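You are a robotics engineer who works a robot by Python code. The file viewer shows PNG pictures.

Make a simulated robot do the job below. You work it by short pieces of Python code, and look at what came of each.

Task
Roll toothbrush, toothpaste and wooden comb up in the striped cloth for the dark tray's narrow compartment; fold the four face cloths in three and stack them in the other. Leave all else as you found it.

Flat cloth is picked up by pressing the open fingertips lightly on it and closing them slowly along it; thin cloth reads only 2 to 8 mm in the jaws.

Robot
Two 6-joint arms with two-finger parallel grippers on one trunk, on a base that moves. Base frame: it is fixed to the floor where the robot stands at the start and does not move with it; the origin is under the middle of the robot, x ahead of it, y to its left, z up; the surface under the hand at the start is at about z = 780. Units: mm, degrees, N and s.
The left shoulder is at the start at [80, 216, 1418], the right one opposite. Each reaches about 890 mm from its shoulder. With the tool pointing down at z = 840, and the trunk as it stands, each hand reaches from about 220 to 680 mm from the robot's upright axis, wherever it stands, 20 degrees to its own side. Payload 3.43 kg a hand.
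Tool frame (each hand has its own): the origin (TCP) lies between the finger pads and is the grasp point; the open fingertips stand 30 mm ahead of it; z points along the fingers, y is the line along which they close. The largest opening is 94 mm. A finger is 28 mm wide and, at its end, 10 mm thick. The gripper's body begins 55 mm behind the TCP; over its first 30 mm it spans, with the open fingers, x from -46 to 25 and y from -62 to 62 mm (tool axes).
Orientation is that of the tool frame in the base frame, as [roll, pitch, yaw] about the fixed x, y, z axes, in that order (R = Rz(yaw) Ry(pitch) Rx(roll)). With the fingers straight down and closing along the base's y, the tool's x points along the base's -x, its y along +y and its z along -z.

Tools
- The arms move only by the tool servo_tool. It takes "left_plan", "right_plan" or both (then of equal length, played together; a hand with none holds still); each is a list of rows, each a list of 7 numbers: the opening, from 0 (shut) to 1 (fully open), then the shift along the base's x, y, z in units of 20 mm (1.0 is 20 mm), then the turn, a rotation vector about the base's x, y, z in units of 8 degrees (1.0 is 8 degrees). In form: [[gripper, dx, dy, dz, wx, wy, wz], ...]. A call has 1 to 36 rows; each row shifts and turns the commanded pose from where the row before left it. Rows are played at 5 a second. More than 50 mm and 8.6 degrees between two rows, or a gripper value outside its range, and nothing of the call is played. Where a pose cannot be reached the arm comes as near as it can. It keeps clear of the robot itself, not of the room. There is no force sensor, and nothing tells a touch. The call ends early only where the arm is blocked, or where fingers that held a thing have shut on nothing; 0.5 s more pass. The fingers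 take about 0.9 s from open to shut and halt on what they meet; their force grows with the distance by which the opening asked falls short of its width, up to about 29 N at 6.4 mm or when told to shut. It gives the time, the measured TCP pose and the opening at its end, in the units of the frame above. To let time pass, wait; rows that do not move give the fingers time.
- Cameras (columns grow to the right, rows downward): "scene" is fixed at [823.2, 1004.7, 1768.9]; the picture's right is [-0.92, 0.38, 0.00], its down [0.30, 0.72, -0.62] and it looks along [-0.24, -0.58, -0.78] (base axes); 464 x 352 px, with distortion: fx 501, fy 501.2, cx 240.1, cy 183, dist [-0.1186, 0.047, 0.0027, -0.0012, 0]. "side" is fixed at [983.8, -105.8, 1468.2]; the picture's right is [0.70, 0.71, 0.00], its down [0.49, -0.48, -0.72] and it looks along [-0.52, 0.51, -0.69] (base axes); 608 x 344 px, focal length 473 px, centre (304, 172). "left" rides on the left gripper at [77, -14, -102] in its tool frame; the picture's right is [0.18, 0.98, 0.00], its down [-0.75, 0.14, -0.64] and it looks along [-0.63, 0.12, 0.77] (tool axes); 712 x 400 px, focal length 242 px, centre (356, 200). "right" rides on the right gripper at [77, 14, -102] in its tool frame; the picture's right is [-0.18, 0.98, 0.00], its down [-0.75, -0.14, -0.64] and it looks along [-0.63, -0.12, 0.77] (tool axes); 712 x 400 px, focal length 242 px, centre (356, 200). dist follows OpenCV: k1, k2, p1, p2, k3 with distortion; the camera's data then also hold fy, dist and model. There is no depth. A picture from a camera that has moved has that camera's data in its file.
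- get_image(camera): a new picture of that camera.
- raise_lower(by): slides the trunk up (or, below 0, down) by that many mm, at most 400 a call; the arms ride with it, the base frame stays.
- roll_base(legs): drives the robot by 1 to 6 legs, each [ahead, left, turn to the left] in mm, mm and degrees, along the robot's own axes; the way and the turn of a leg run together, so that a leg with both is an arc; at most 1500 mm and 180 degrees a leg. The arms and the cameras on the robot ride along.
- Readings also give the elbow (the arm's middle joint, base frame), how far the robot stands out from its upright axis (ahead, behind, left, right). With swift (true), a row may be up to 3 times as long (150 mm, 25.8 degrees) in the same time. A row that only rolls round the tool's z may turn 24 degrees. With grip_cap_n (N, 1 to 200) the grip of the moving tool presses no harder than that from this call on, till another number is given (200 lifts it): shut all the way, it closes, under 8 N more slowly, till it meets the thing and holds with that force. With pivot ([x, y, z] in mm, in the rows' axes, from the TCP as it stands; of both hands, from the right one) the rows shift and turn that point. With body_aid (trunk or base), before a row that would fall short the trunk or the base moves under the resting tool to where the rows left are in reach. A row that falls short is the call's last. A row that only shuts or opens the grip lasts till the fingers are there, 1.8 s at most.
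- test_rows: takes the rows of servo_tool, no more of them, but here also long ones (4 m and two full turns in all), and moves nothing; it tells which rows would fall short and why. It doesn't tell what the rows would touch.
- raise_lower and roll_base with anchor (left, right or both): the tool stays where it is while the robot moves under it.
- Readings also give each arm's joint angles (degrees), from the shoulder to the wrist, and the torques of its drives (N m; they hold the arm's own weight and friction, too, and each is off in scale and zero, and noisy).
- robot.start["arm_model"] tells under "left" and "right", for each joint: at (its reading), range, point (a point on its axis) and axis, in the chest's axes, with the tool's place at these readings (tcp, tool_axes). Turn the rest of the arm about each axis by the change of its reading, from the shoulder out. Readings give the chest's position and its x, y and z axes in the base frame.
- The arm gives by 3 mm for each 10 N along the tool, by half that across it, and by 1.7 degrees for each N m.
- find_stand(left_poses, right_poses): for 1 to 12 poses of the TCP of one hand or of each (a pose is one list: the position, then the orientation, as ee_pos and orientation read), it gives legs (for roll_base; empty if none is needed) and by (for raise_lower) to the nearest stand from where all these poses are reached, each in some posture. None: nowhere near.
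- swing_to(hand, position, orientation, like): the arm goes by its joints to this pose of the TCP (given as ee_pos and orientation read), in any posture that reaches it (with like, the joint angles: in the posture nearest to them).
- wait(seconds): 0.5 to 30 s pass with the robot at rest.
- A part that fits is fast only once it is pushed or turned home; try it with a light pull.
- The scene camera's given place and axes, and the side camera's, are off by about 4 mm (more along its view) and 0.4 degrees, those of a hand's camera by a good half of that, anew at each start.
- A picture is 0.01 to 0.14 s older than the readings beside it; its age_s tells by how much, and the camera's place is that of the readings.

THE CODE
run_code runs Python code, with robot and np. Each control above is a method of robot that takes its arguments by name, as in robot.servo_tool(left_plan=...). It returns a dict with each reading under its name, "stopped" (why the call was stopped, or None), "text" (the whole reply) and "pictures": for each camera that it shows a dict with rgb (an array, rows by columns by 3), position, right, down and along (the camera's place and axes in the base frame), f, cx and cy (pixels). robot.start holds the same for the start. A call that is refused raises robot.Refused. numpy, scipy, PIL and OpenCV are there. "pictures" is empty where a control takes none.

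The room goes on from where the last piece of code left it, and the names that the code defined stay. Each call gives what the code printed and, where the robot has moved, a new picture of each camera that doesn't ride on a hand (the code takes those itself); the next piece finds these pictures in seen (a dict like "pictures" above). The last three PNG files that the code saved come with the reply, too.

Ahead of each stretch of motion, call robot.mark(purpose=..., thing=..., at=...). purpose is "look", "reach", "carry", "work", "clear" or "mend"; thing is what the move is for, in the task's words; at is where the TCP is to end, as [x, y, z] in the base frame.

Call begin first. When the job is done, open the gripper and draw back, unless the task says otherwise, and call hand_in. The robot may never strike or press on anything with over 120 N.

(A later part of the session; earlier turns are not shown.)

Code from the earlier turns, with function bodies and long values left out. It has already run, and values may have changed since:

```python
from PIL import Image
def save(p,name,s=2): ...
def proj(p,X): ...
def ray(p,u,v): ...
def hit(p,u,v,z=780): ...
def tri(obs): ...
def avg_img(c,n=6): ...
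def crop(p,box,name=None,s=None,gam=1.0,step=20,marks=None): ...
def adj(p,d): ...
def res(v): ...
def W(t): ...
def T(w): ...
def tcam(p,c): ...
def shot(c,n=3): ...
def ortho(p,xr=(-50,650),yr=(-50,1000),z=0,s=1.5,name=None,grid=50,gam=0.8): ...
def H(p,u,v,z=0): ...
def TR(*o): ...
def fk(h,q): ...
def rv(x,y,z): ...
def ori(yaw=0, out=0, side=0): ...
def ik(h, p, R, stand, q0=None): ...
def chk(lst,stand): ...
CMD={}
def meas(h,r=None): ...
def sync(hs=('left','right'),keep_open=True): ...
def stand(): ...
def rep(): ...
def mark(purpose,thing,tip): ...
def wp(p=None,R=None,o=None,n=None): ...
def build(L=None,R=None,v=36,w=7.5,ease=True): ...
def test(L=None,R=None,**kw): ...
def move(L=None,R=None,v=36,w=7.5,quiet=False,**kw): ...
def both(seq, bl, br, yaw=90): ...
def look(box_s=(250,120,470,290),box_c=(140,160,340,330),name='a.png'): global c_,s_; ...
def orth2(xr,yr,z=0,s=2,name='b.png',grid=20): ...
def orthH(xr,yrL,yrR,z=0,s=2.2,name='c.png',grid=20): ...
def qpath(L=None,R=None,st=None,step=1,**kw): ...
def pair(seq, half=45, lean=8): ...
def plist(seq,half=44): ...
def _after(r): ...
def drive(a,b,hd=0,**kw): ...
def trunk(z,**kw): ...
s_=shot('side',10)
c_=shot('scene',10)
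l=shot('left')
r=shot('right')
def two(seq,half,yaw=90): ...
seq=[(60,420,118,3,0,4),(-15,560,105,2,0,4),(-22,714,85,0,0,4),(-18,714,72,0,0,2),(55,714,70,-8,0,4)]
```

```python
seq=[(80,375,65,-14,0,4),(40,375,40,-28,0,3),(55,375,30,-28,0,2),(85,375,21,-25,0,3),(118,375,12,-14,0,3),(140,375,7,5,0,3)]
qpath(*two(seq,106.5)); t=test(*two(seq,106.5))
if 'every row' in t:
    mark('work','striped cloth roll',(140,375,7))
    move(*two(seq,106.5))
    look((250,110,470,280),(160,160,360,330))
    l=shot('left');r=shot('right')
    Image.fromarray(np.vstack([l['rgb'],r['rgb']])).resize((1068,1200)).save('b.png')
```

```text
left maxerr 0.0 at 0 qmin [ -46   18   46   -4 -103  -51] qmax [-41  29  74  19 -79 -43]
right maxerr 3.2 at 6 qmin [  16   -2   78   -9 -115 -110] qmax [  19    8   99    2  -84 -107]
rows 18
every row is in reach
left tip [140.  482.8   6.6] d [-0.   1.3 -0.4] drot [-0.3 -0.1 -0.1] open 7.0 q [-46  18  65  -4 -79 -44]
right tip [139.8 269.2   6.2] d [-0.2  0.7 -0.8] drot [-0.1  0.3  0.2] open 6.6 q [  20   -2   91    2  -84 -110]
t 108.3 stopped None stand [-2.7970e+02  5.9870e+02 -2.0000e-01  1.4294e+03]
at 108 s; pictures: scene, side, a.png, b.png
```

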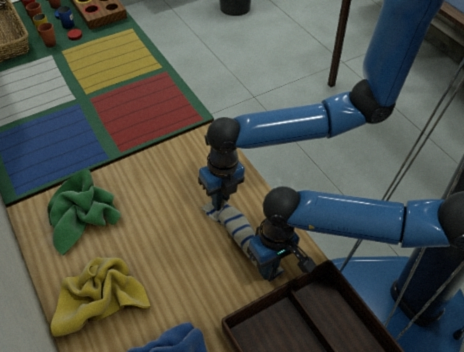

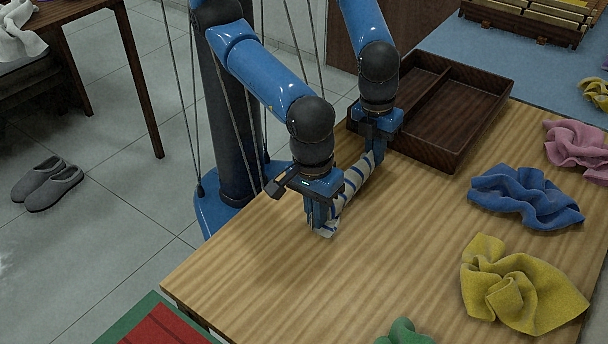

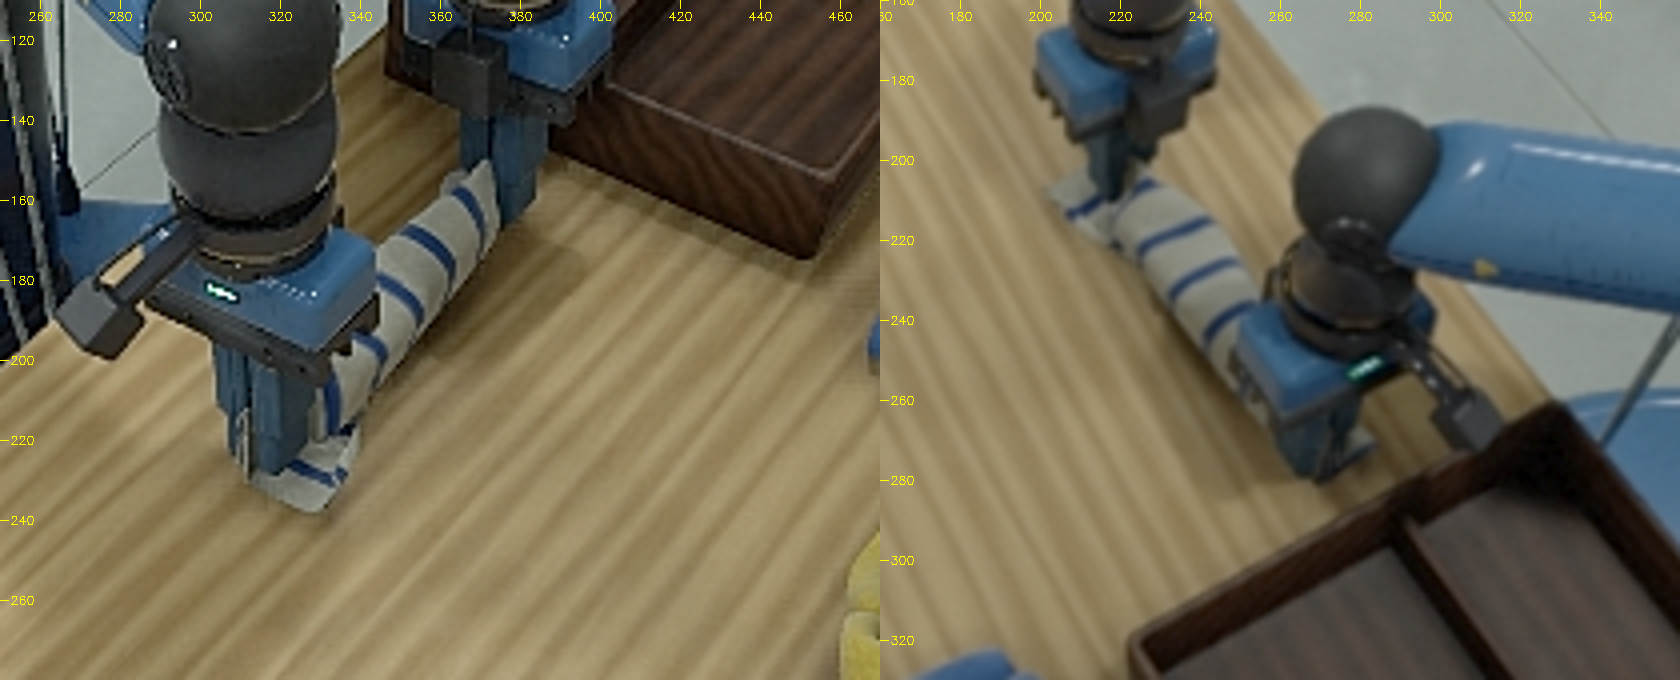

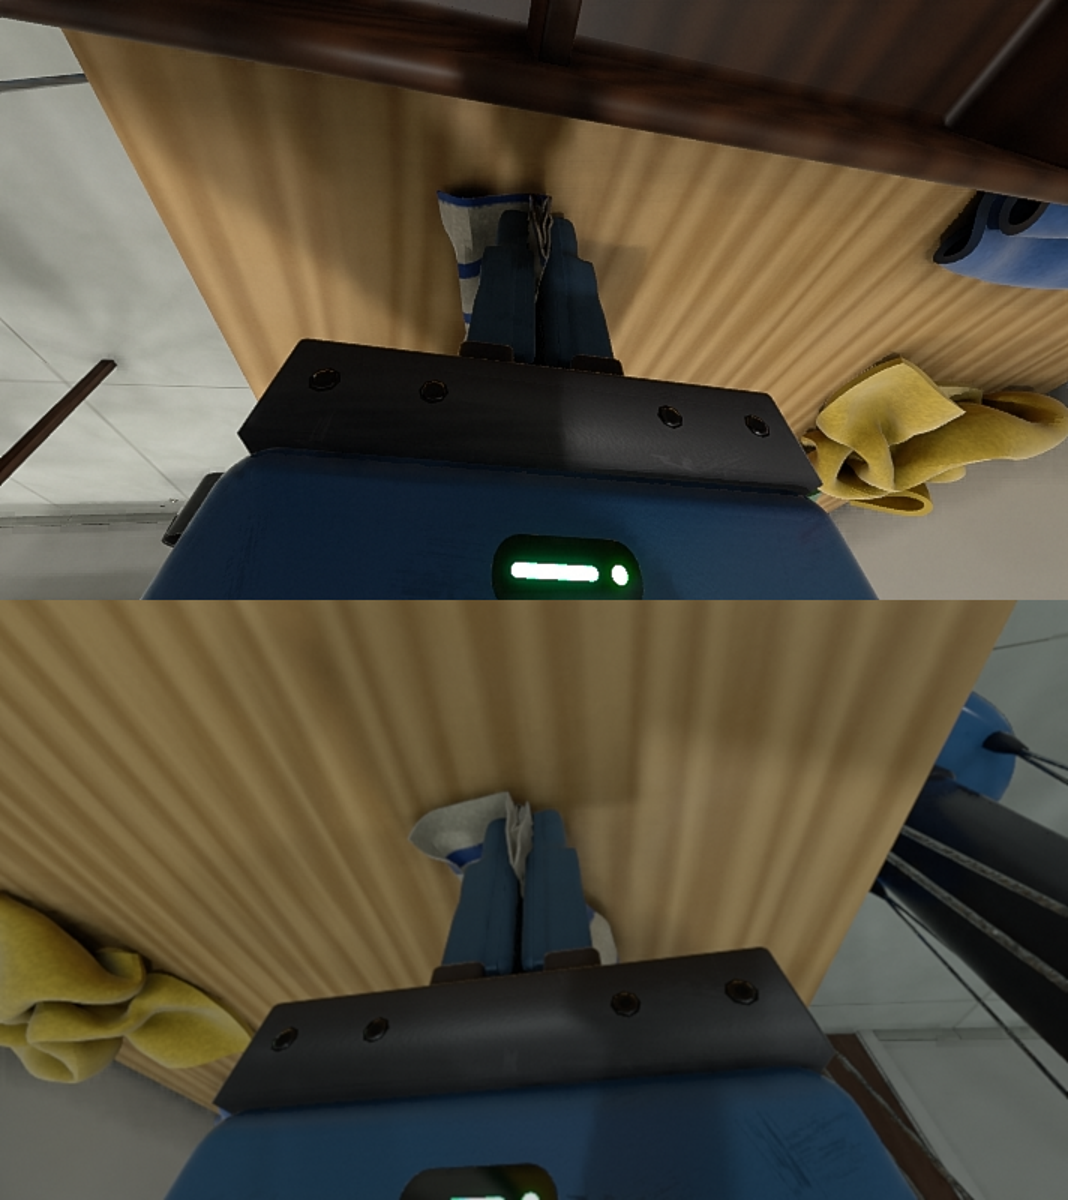

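```python
seq=[(138,375,35,5,0,2),(60,385,95,3,0,3),(-25,490,98,0,0,4),(-32,714,80,-12,0,6)]
qpath(*two(seq,106.5)); t=test(*two(seq,106.5))
if 'every row' in t:
    mark('carry','striped cloth roll',(90,714,12))
    move(*two(seq,106.5))
    look((290,20,510,190),(244,182,464,352))
    l=shot('left');r=shot('right')
    Image.fromarray(np.vstack([l['rgb'],r['rgb']])).resize((1068,1200)).save('b.png')
```

```text
left maxerr 0.0 at 5 qmin [ -54  -23   68   -4 -110  -92] qmax [  2  18 123   3 -82 -36]
right maxerr 0.0 at 9 qmin [ -46  -29   93    0 -109 -113] qmax [ 23  -2 129   9 -86 -42]
rows 16
every row is in reach
left tip [-32.6 821.8  78.9] d [-0.6  1.3 -1.1] drot [ 0.1 -0.3  0.1] open 7.0 q [   2  -23  121    0 -110  -92]
right tip [-30.7 608.2  79.8] d [ 1.3  0.7 -0.2] drot [ 0.  -0.1  0. ] open 6.6 q [ -46   -7  108    9 -109  -42]
t 112.6 stopped None stand [-2.7950e+02  5.9900e+02 -2.0000e-01  1.4294e+03]
at 113 s; pictures: scene, side, a.png, b.png
```

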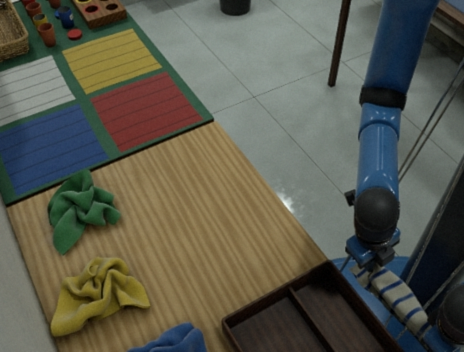

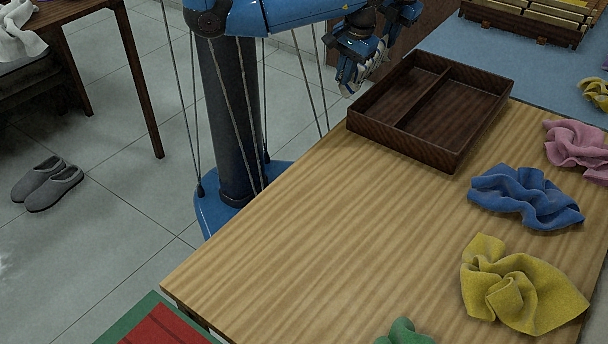

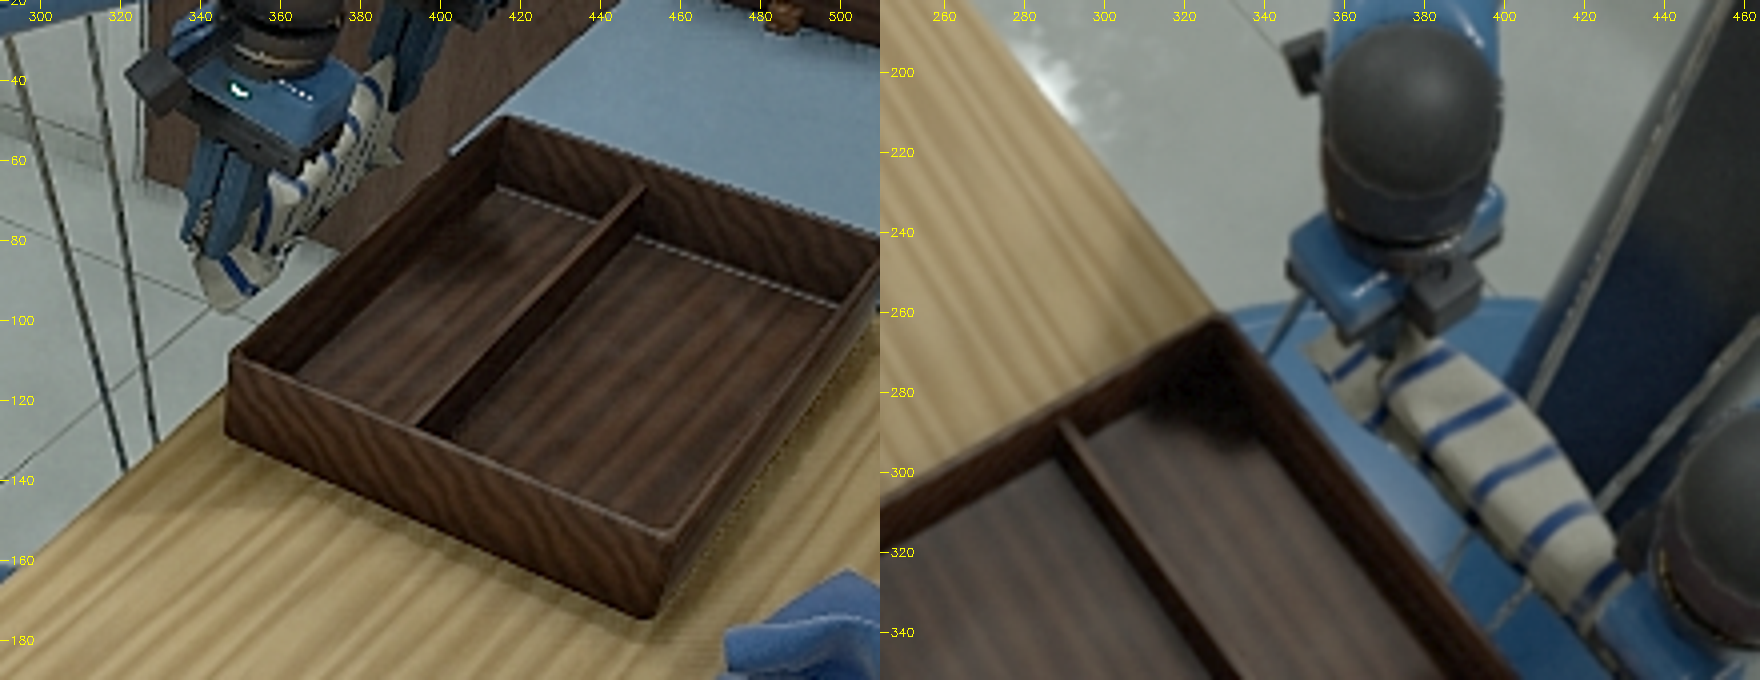

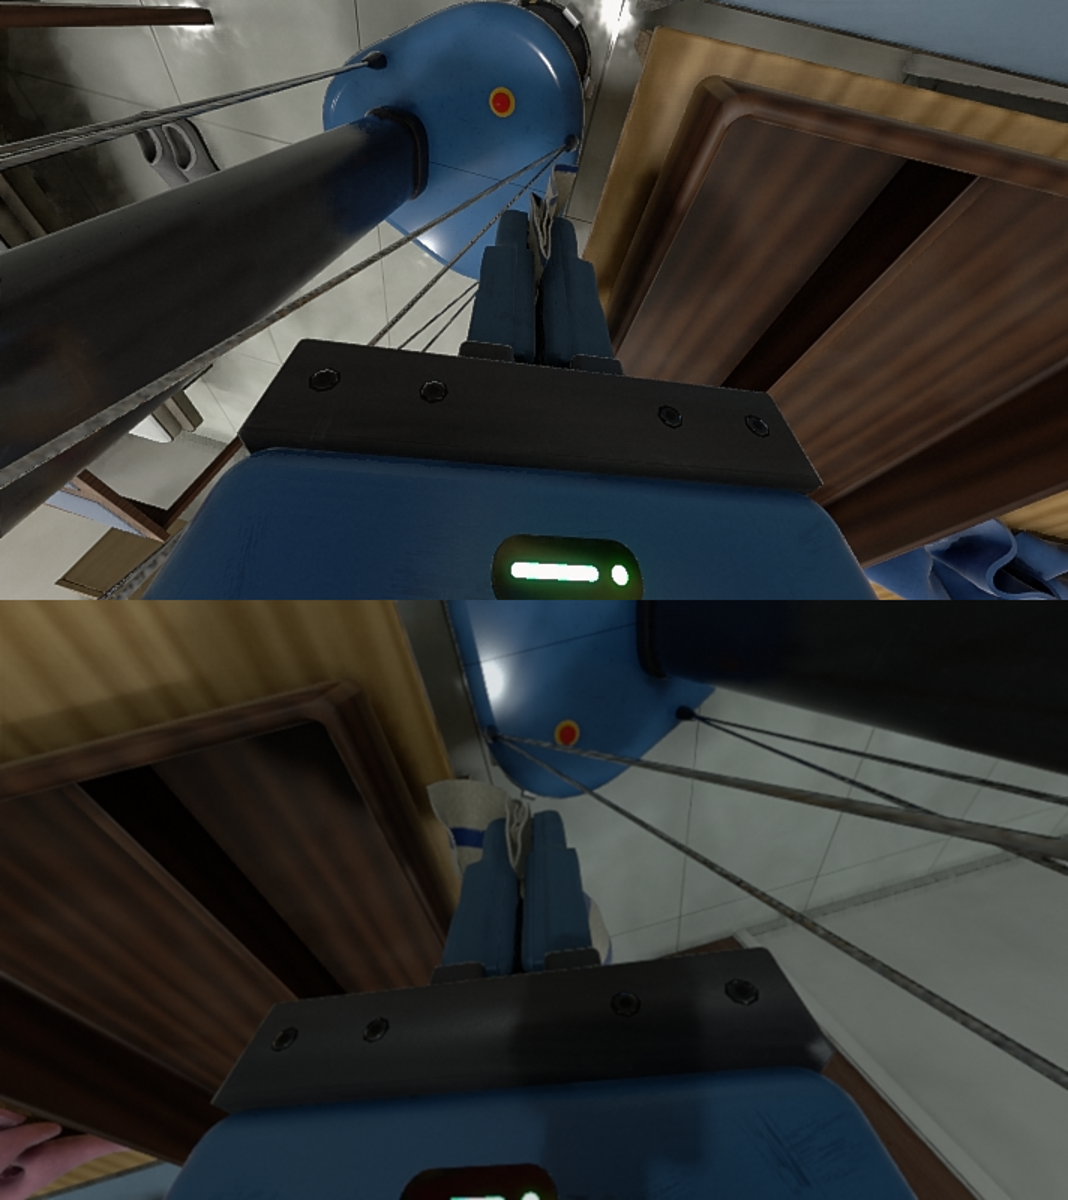

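```python
seq=[(-10,714,70,-14,0,2),(30,714,69,-14,0,2),(57,714,65,-15,0,2),(66,714,46,-20,0,2),(81,714,27,-15,0,2),(96,714,13,-2,0,3)]
qpath(*two(seq,106.5)); t=test(*two(seq,106.5))
if 'every row' in t:
    move(*two(seq,106.5))
    look((300,20,520,190),(244,182,464,352))
    l=shot('left');r=shot('right')
    Image.fromarray(np.vstack([l['rgb'],r['rgb']])).resize((1424,1600)).save('b.png')
```

```text
left maxerr 0.0 at 7 qmin [   1  -20   93    0 -113  -92] qmax [  2  -2 118   0 -92 -91]
right maxerr 0.0 at 3 qmin [ -44   -5   80    1 -109  -56] qmax [-33   9 105  11 -91 -43]
rows 13
every row is in reach
left tip [ 95.5 821.   12.9] d [-0.5  0.5 -0.1] drot [ 0.  -0.1  0.1] open 7.0 q [  1  -8  98   0 -92 -91]
right tip [ 96.9 608.2  13.3] d [0.9 0.7 0.3] drot [ 0.2 -0.3 -0. ] open 6.6 q [-36   4  85   1 -90 -54]
t 116.0 stopped None stand [-2.8050e+02  5.9880e+02 -2.0000e-01  1.4294e+03]
at 116 s; pictures: scene, side, a.png, b.png
```

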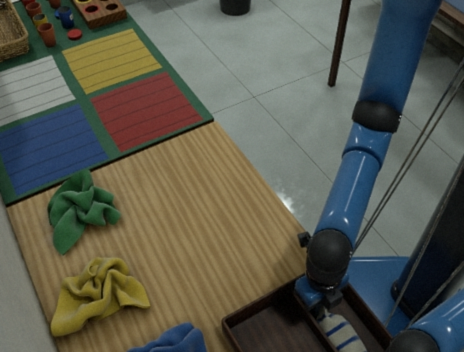

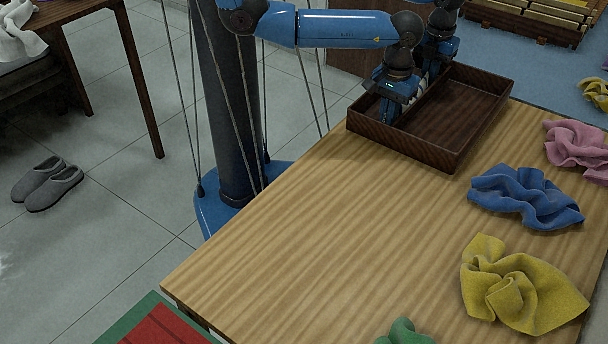

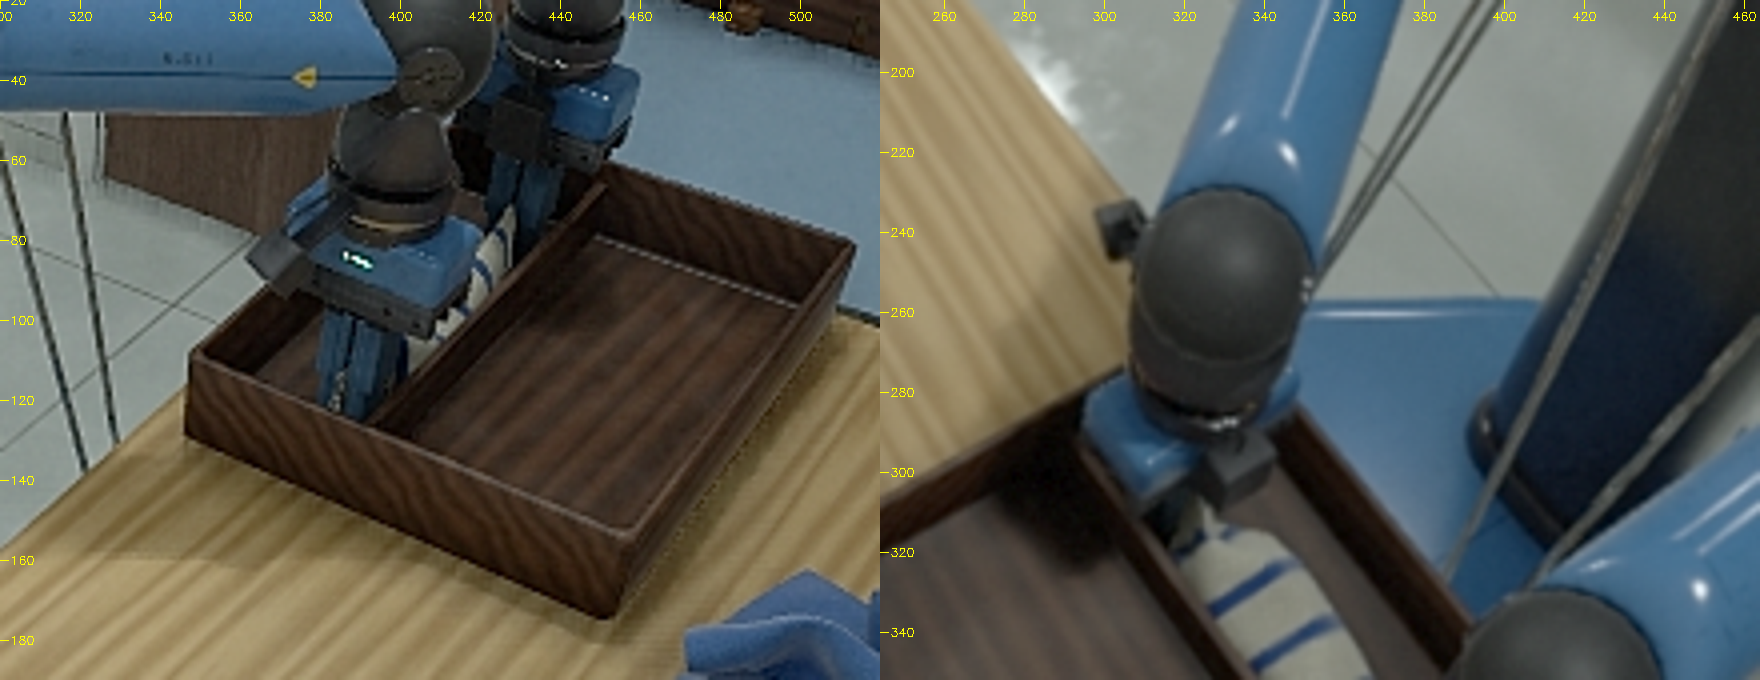

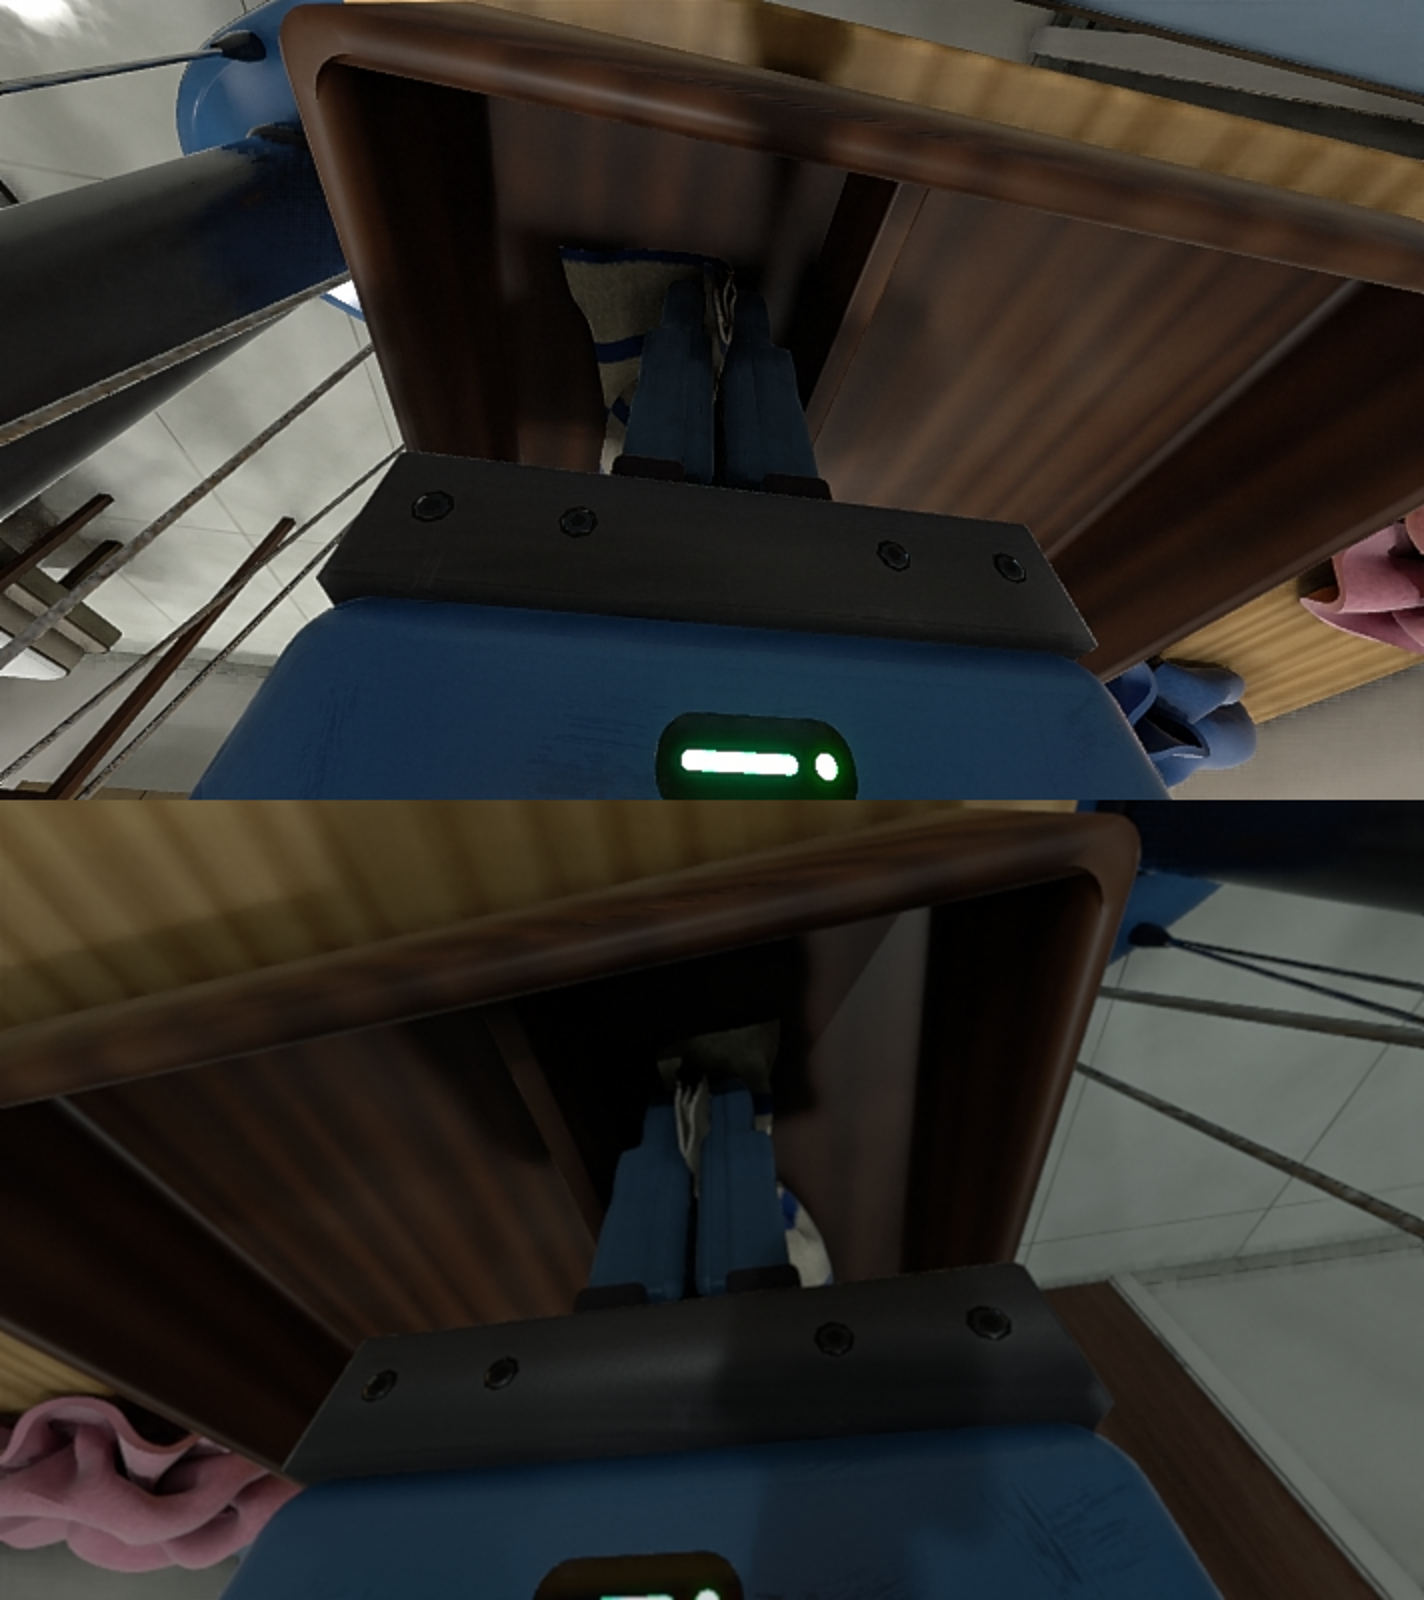

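```python
mark('clear','striped cloth roll',(90,714,100))
seq=[(96,714,11,0,0,1),(93,714,11,0,24,2),(93,714,11,0,24,1),(92,714,50,0,28,3),(92,714,105,0,50,2)]
move(*two(seq,106.5))
look((300,20,520,190),(244,182,464,352))
l=shot('left');r=shot('right')
Image.fromarray((255*(np.vstack([l['rgb'],r['rgb']])/255.)**.6).astype(np.uint8)).resize((1424,1600)).save('b.png')
orthH((10,150),(690,900),(530,740),20,3.8)
```

```text
left tip [ 93.2 821.4 105. ] d [1.2 0.9 0. ] drot [ 0.  -0.1  0.1] open 49.9 q [   1   -9  116    0 -106  -91]
right tip [ 93.1 608.1 104.3] d [ 1.1  0.6 -0.7] drot [ 0.1 -0.2 -0. ] open 49.5 q [ -38    2  103    0 -106  -52]
t 119.3 stopped None stand [-2.7960e+02  5.9890e+02 -2.0000e-01  1.4294e+03]
at 119 s; pictures: scene, side, a.png, b.png, c.png
```

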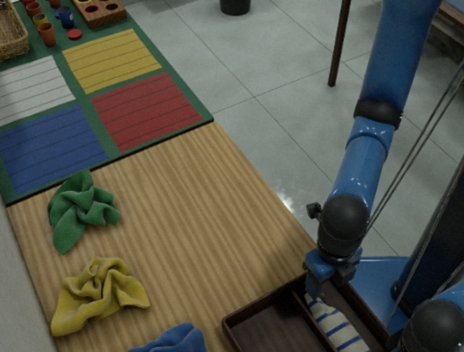

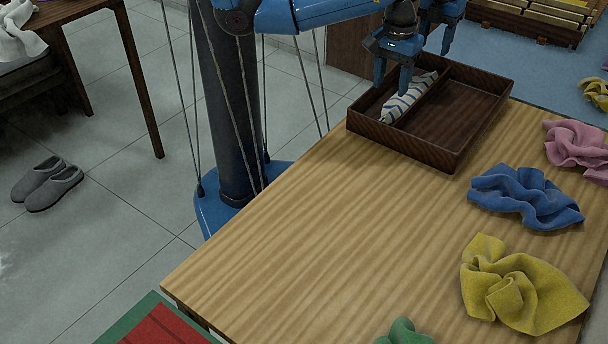

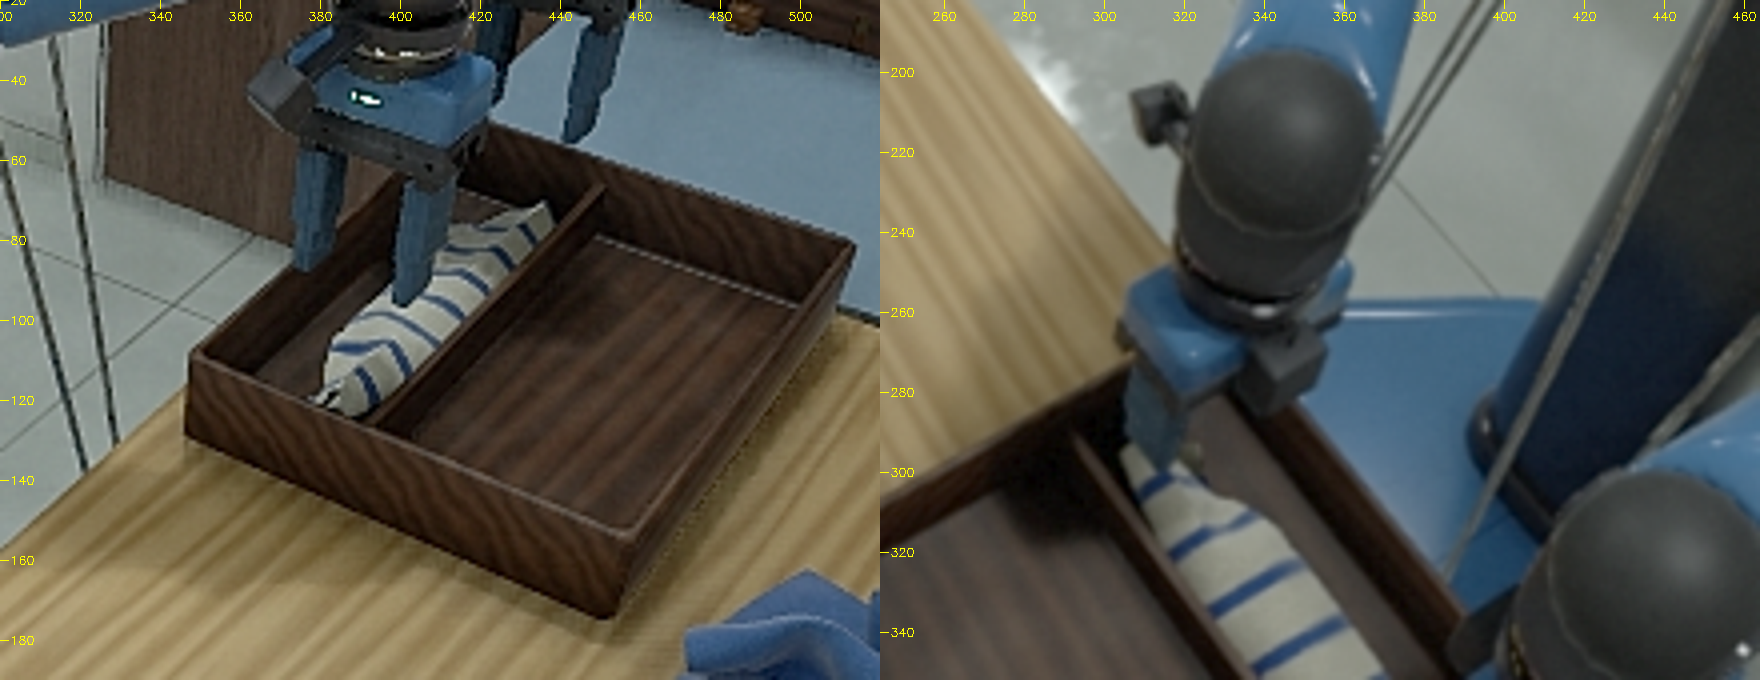

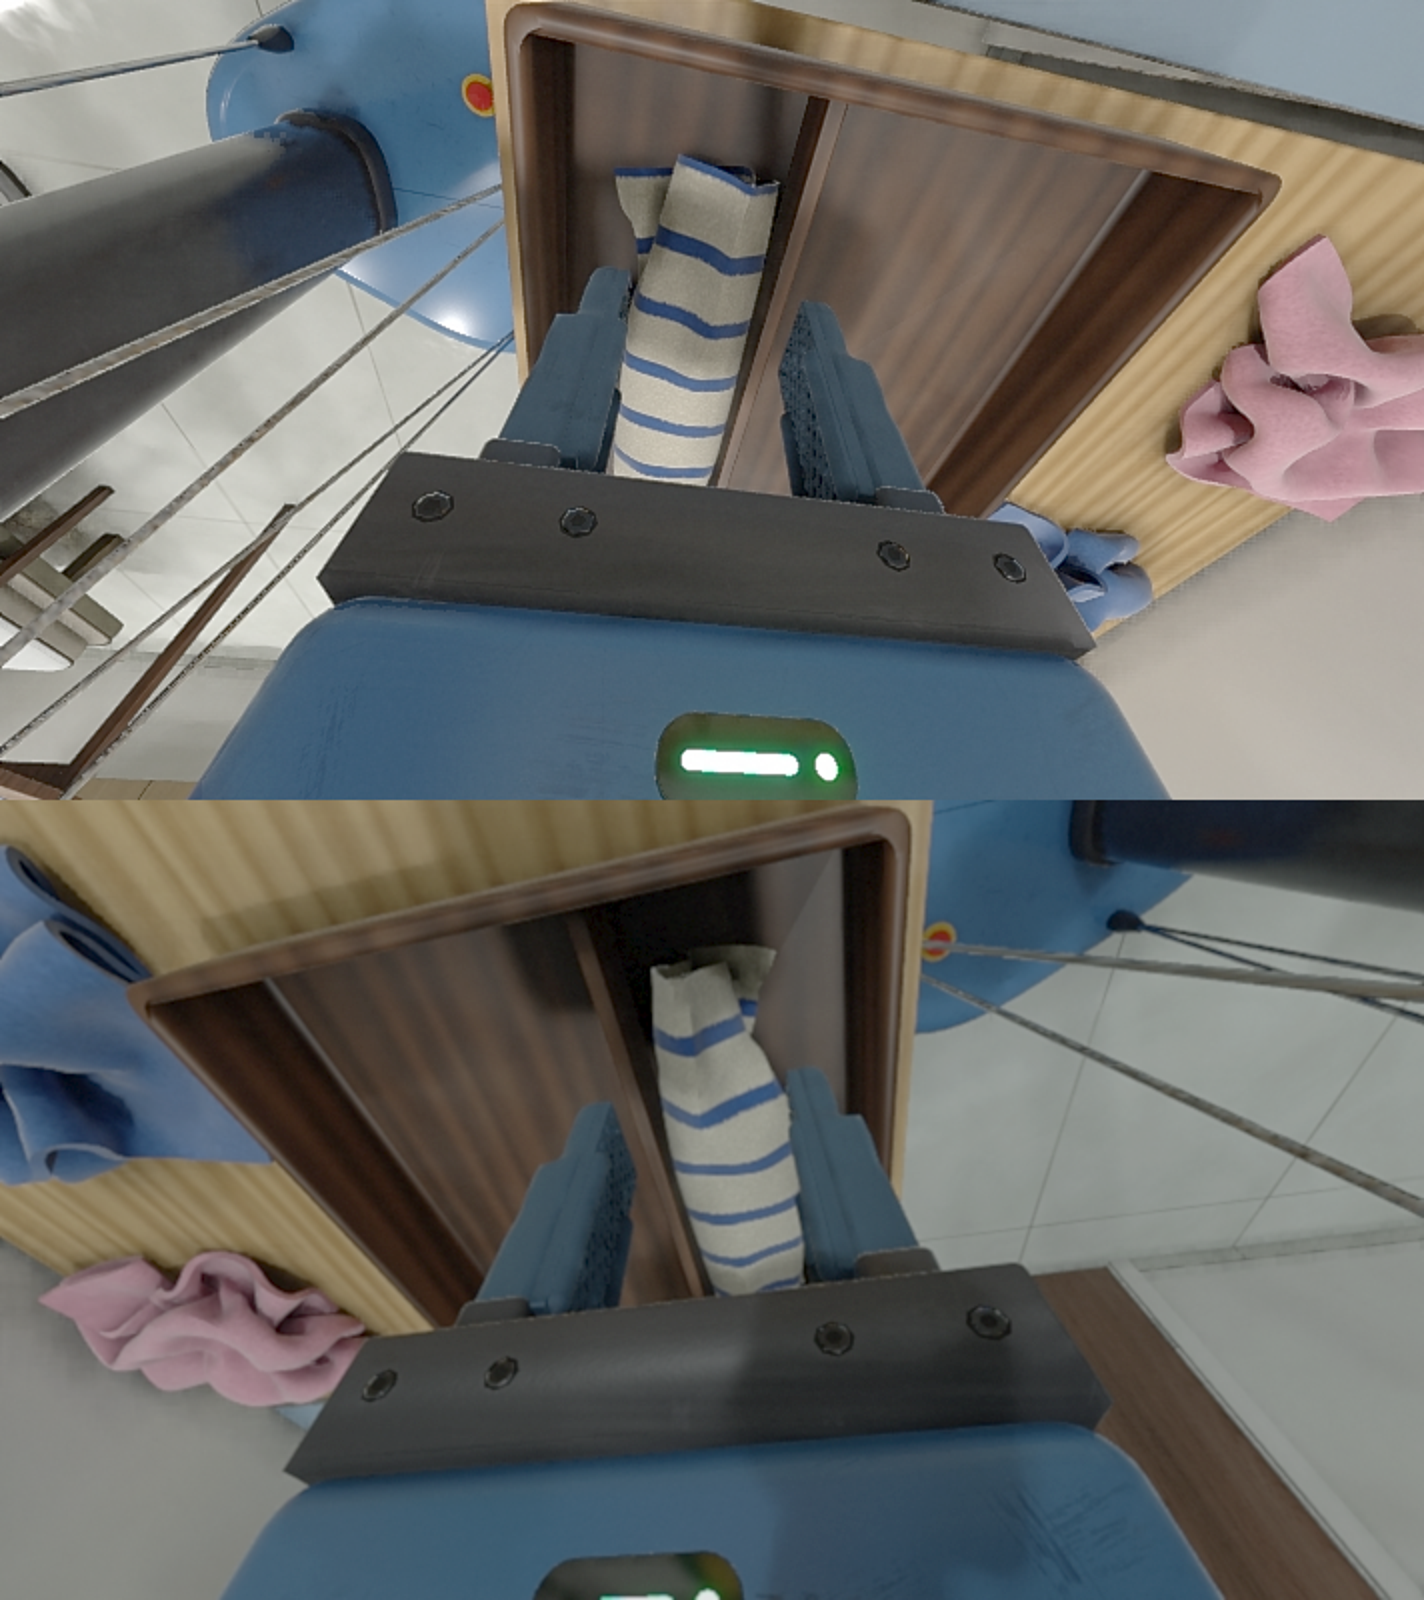

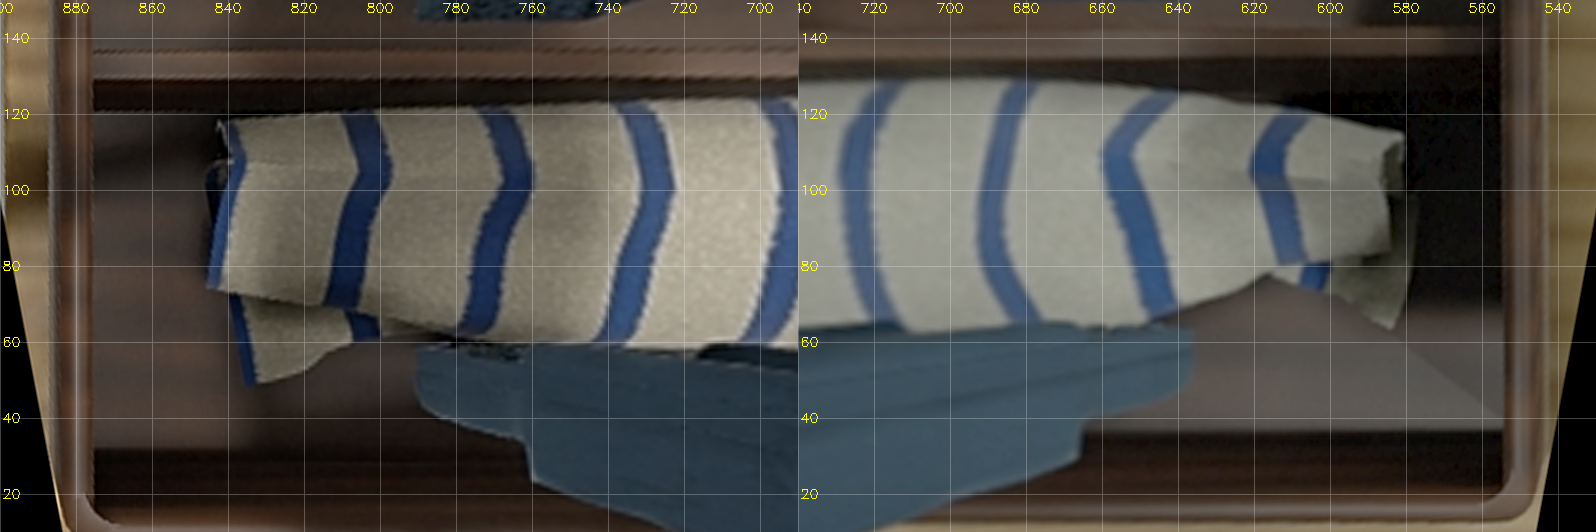

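```python
mark('reach','blue face cloth',(330,570,110))
drive(-235,505)
Lw=[wp((300,690,150),ori(0,15),94)]
Rw=[wp((300,470,150),ori(0,15),94)]
t=test(Lw,Rw)
if 'every row' in t:
    move(Lw,Rw)
    trunk(1385)
    l=shot('left');r=shot('right')
    def sv(p,name,box=(0,0,712,270),s=2.2,gam=.75):
        im=p['rgb'][box[1]:box[3],box[0]:box[2]]; im=(255*(im/255.)**gam).astype(np.uint8)
        Image.fromarray(im).resize((int(im.shape[1]*s),int(im.shape[0]*s)),Image.LANCZOS).save(name)
    sv(l,'a.png');sv(r,'b.png')
```

```text
left tip [137.9 725.5 104.9] d [0. 0. 0.] drot [0. 0. 0.] open 49.9 q [   1   -9  116    0 -106  -91]
right tip [138.8 512.2 104.1] d [0. 0. 0.] drot [0. 0. 0.] open 49.5 q [ -38    3  103    0 -106  -52]
t 121.1 stopped None stand [-2.3380e+02  5.0110e+02  3.0000e-01  1.4294e+03]
rows 13
every row is in reach
left tip [299.2 691.9 150. ] d [-0.8  1.9  0. ] drot [ 0.  -0.1  0.2] open 94.0 q [ -4   8 104  -1 -96   4]
right tip [299.4 471.7 150. ] d [-0.6  1.7 -0. ] drot [-0.2  0.2 -0.1] open 93.6 q [-25  14  96  -6 -96  24]
t 124.5 stopped None stand [-2.3460e+02  5.0360e+02 -1.0000e-01  1.4294e+03]
left tip [298.6 691.3 106. ] d [0. 0. 0.] drot [0. 0. 0.] open 94.0 q [ -4   8 104  -1 -96   4]
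right tip [299.5 471.8 106.7] d [0. 0. 0.] drot [0. 0. 0.] open 93.6 q [-25  14  96  -6 -96  24]
t 125.7 stopped None stand [-2.3510e+02  5.0380e+02 -1.0000e-01  1.3851e+03]
at 126 s; pictures: scene, side, a.png, b.png
```

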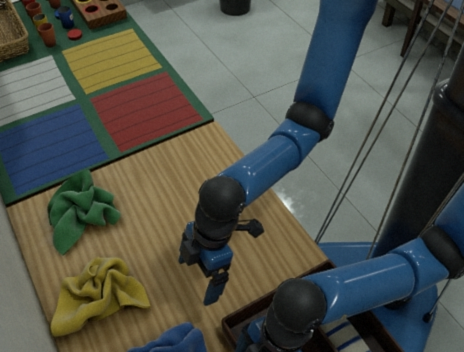

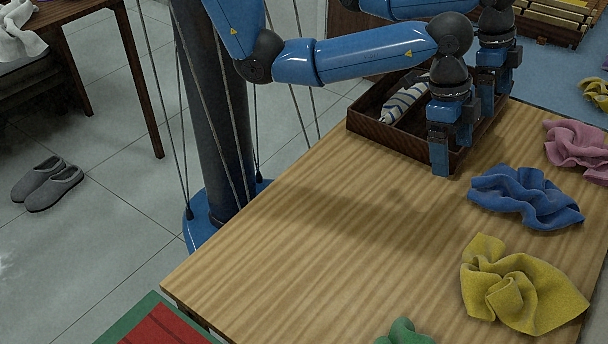

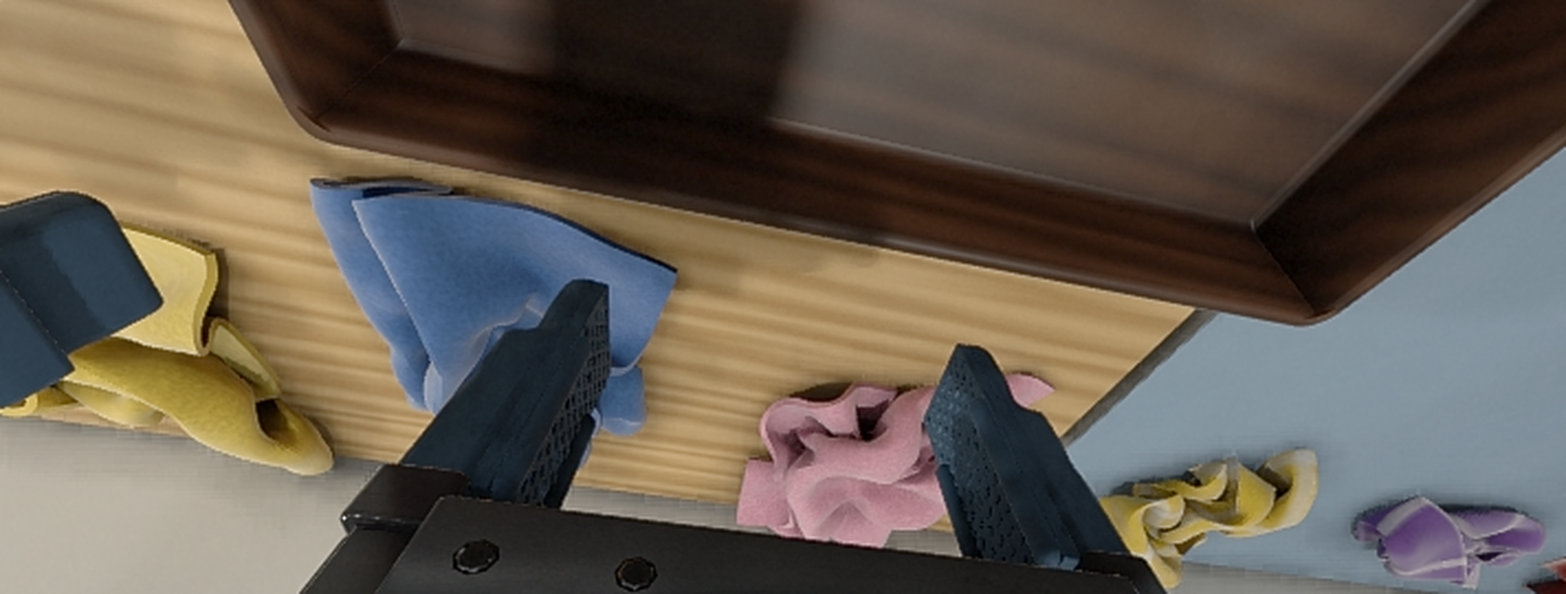

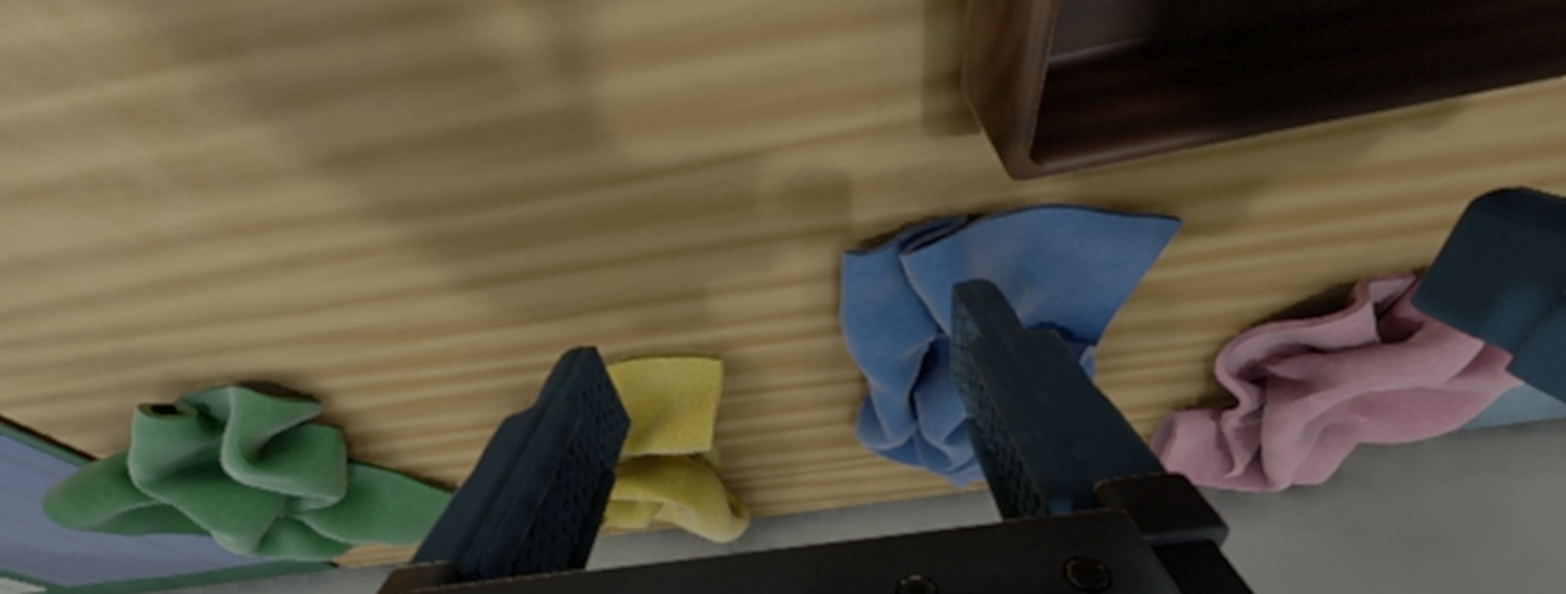

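```python
l=shot('left',8);r=shot('right',8);s_=shot('side',10)
crop(l,(125,65,325,215),'a.png',s=7,gam=.55)
crop(r,(365,80,555,230),'b.png',s=7,gam=.5)
crop(s_,(455,105,608,245),'c.png',s=8,gam=.7)
```

```text
at 126 s; pictures: a.png, b.png, c.png
```

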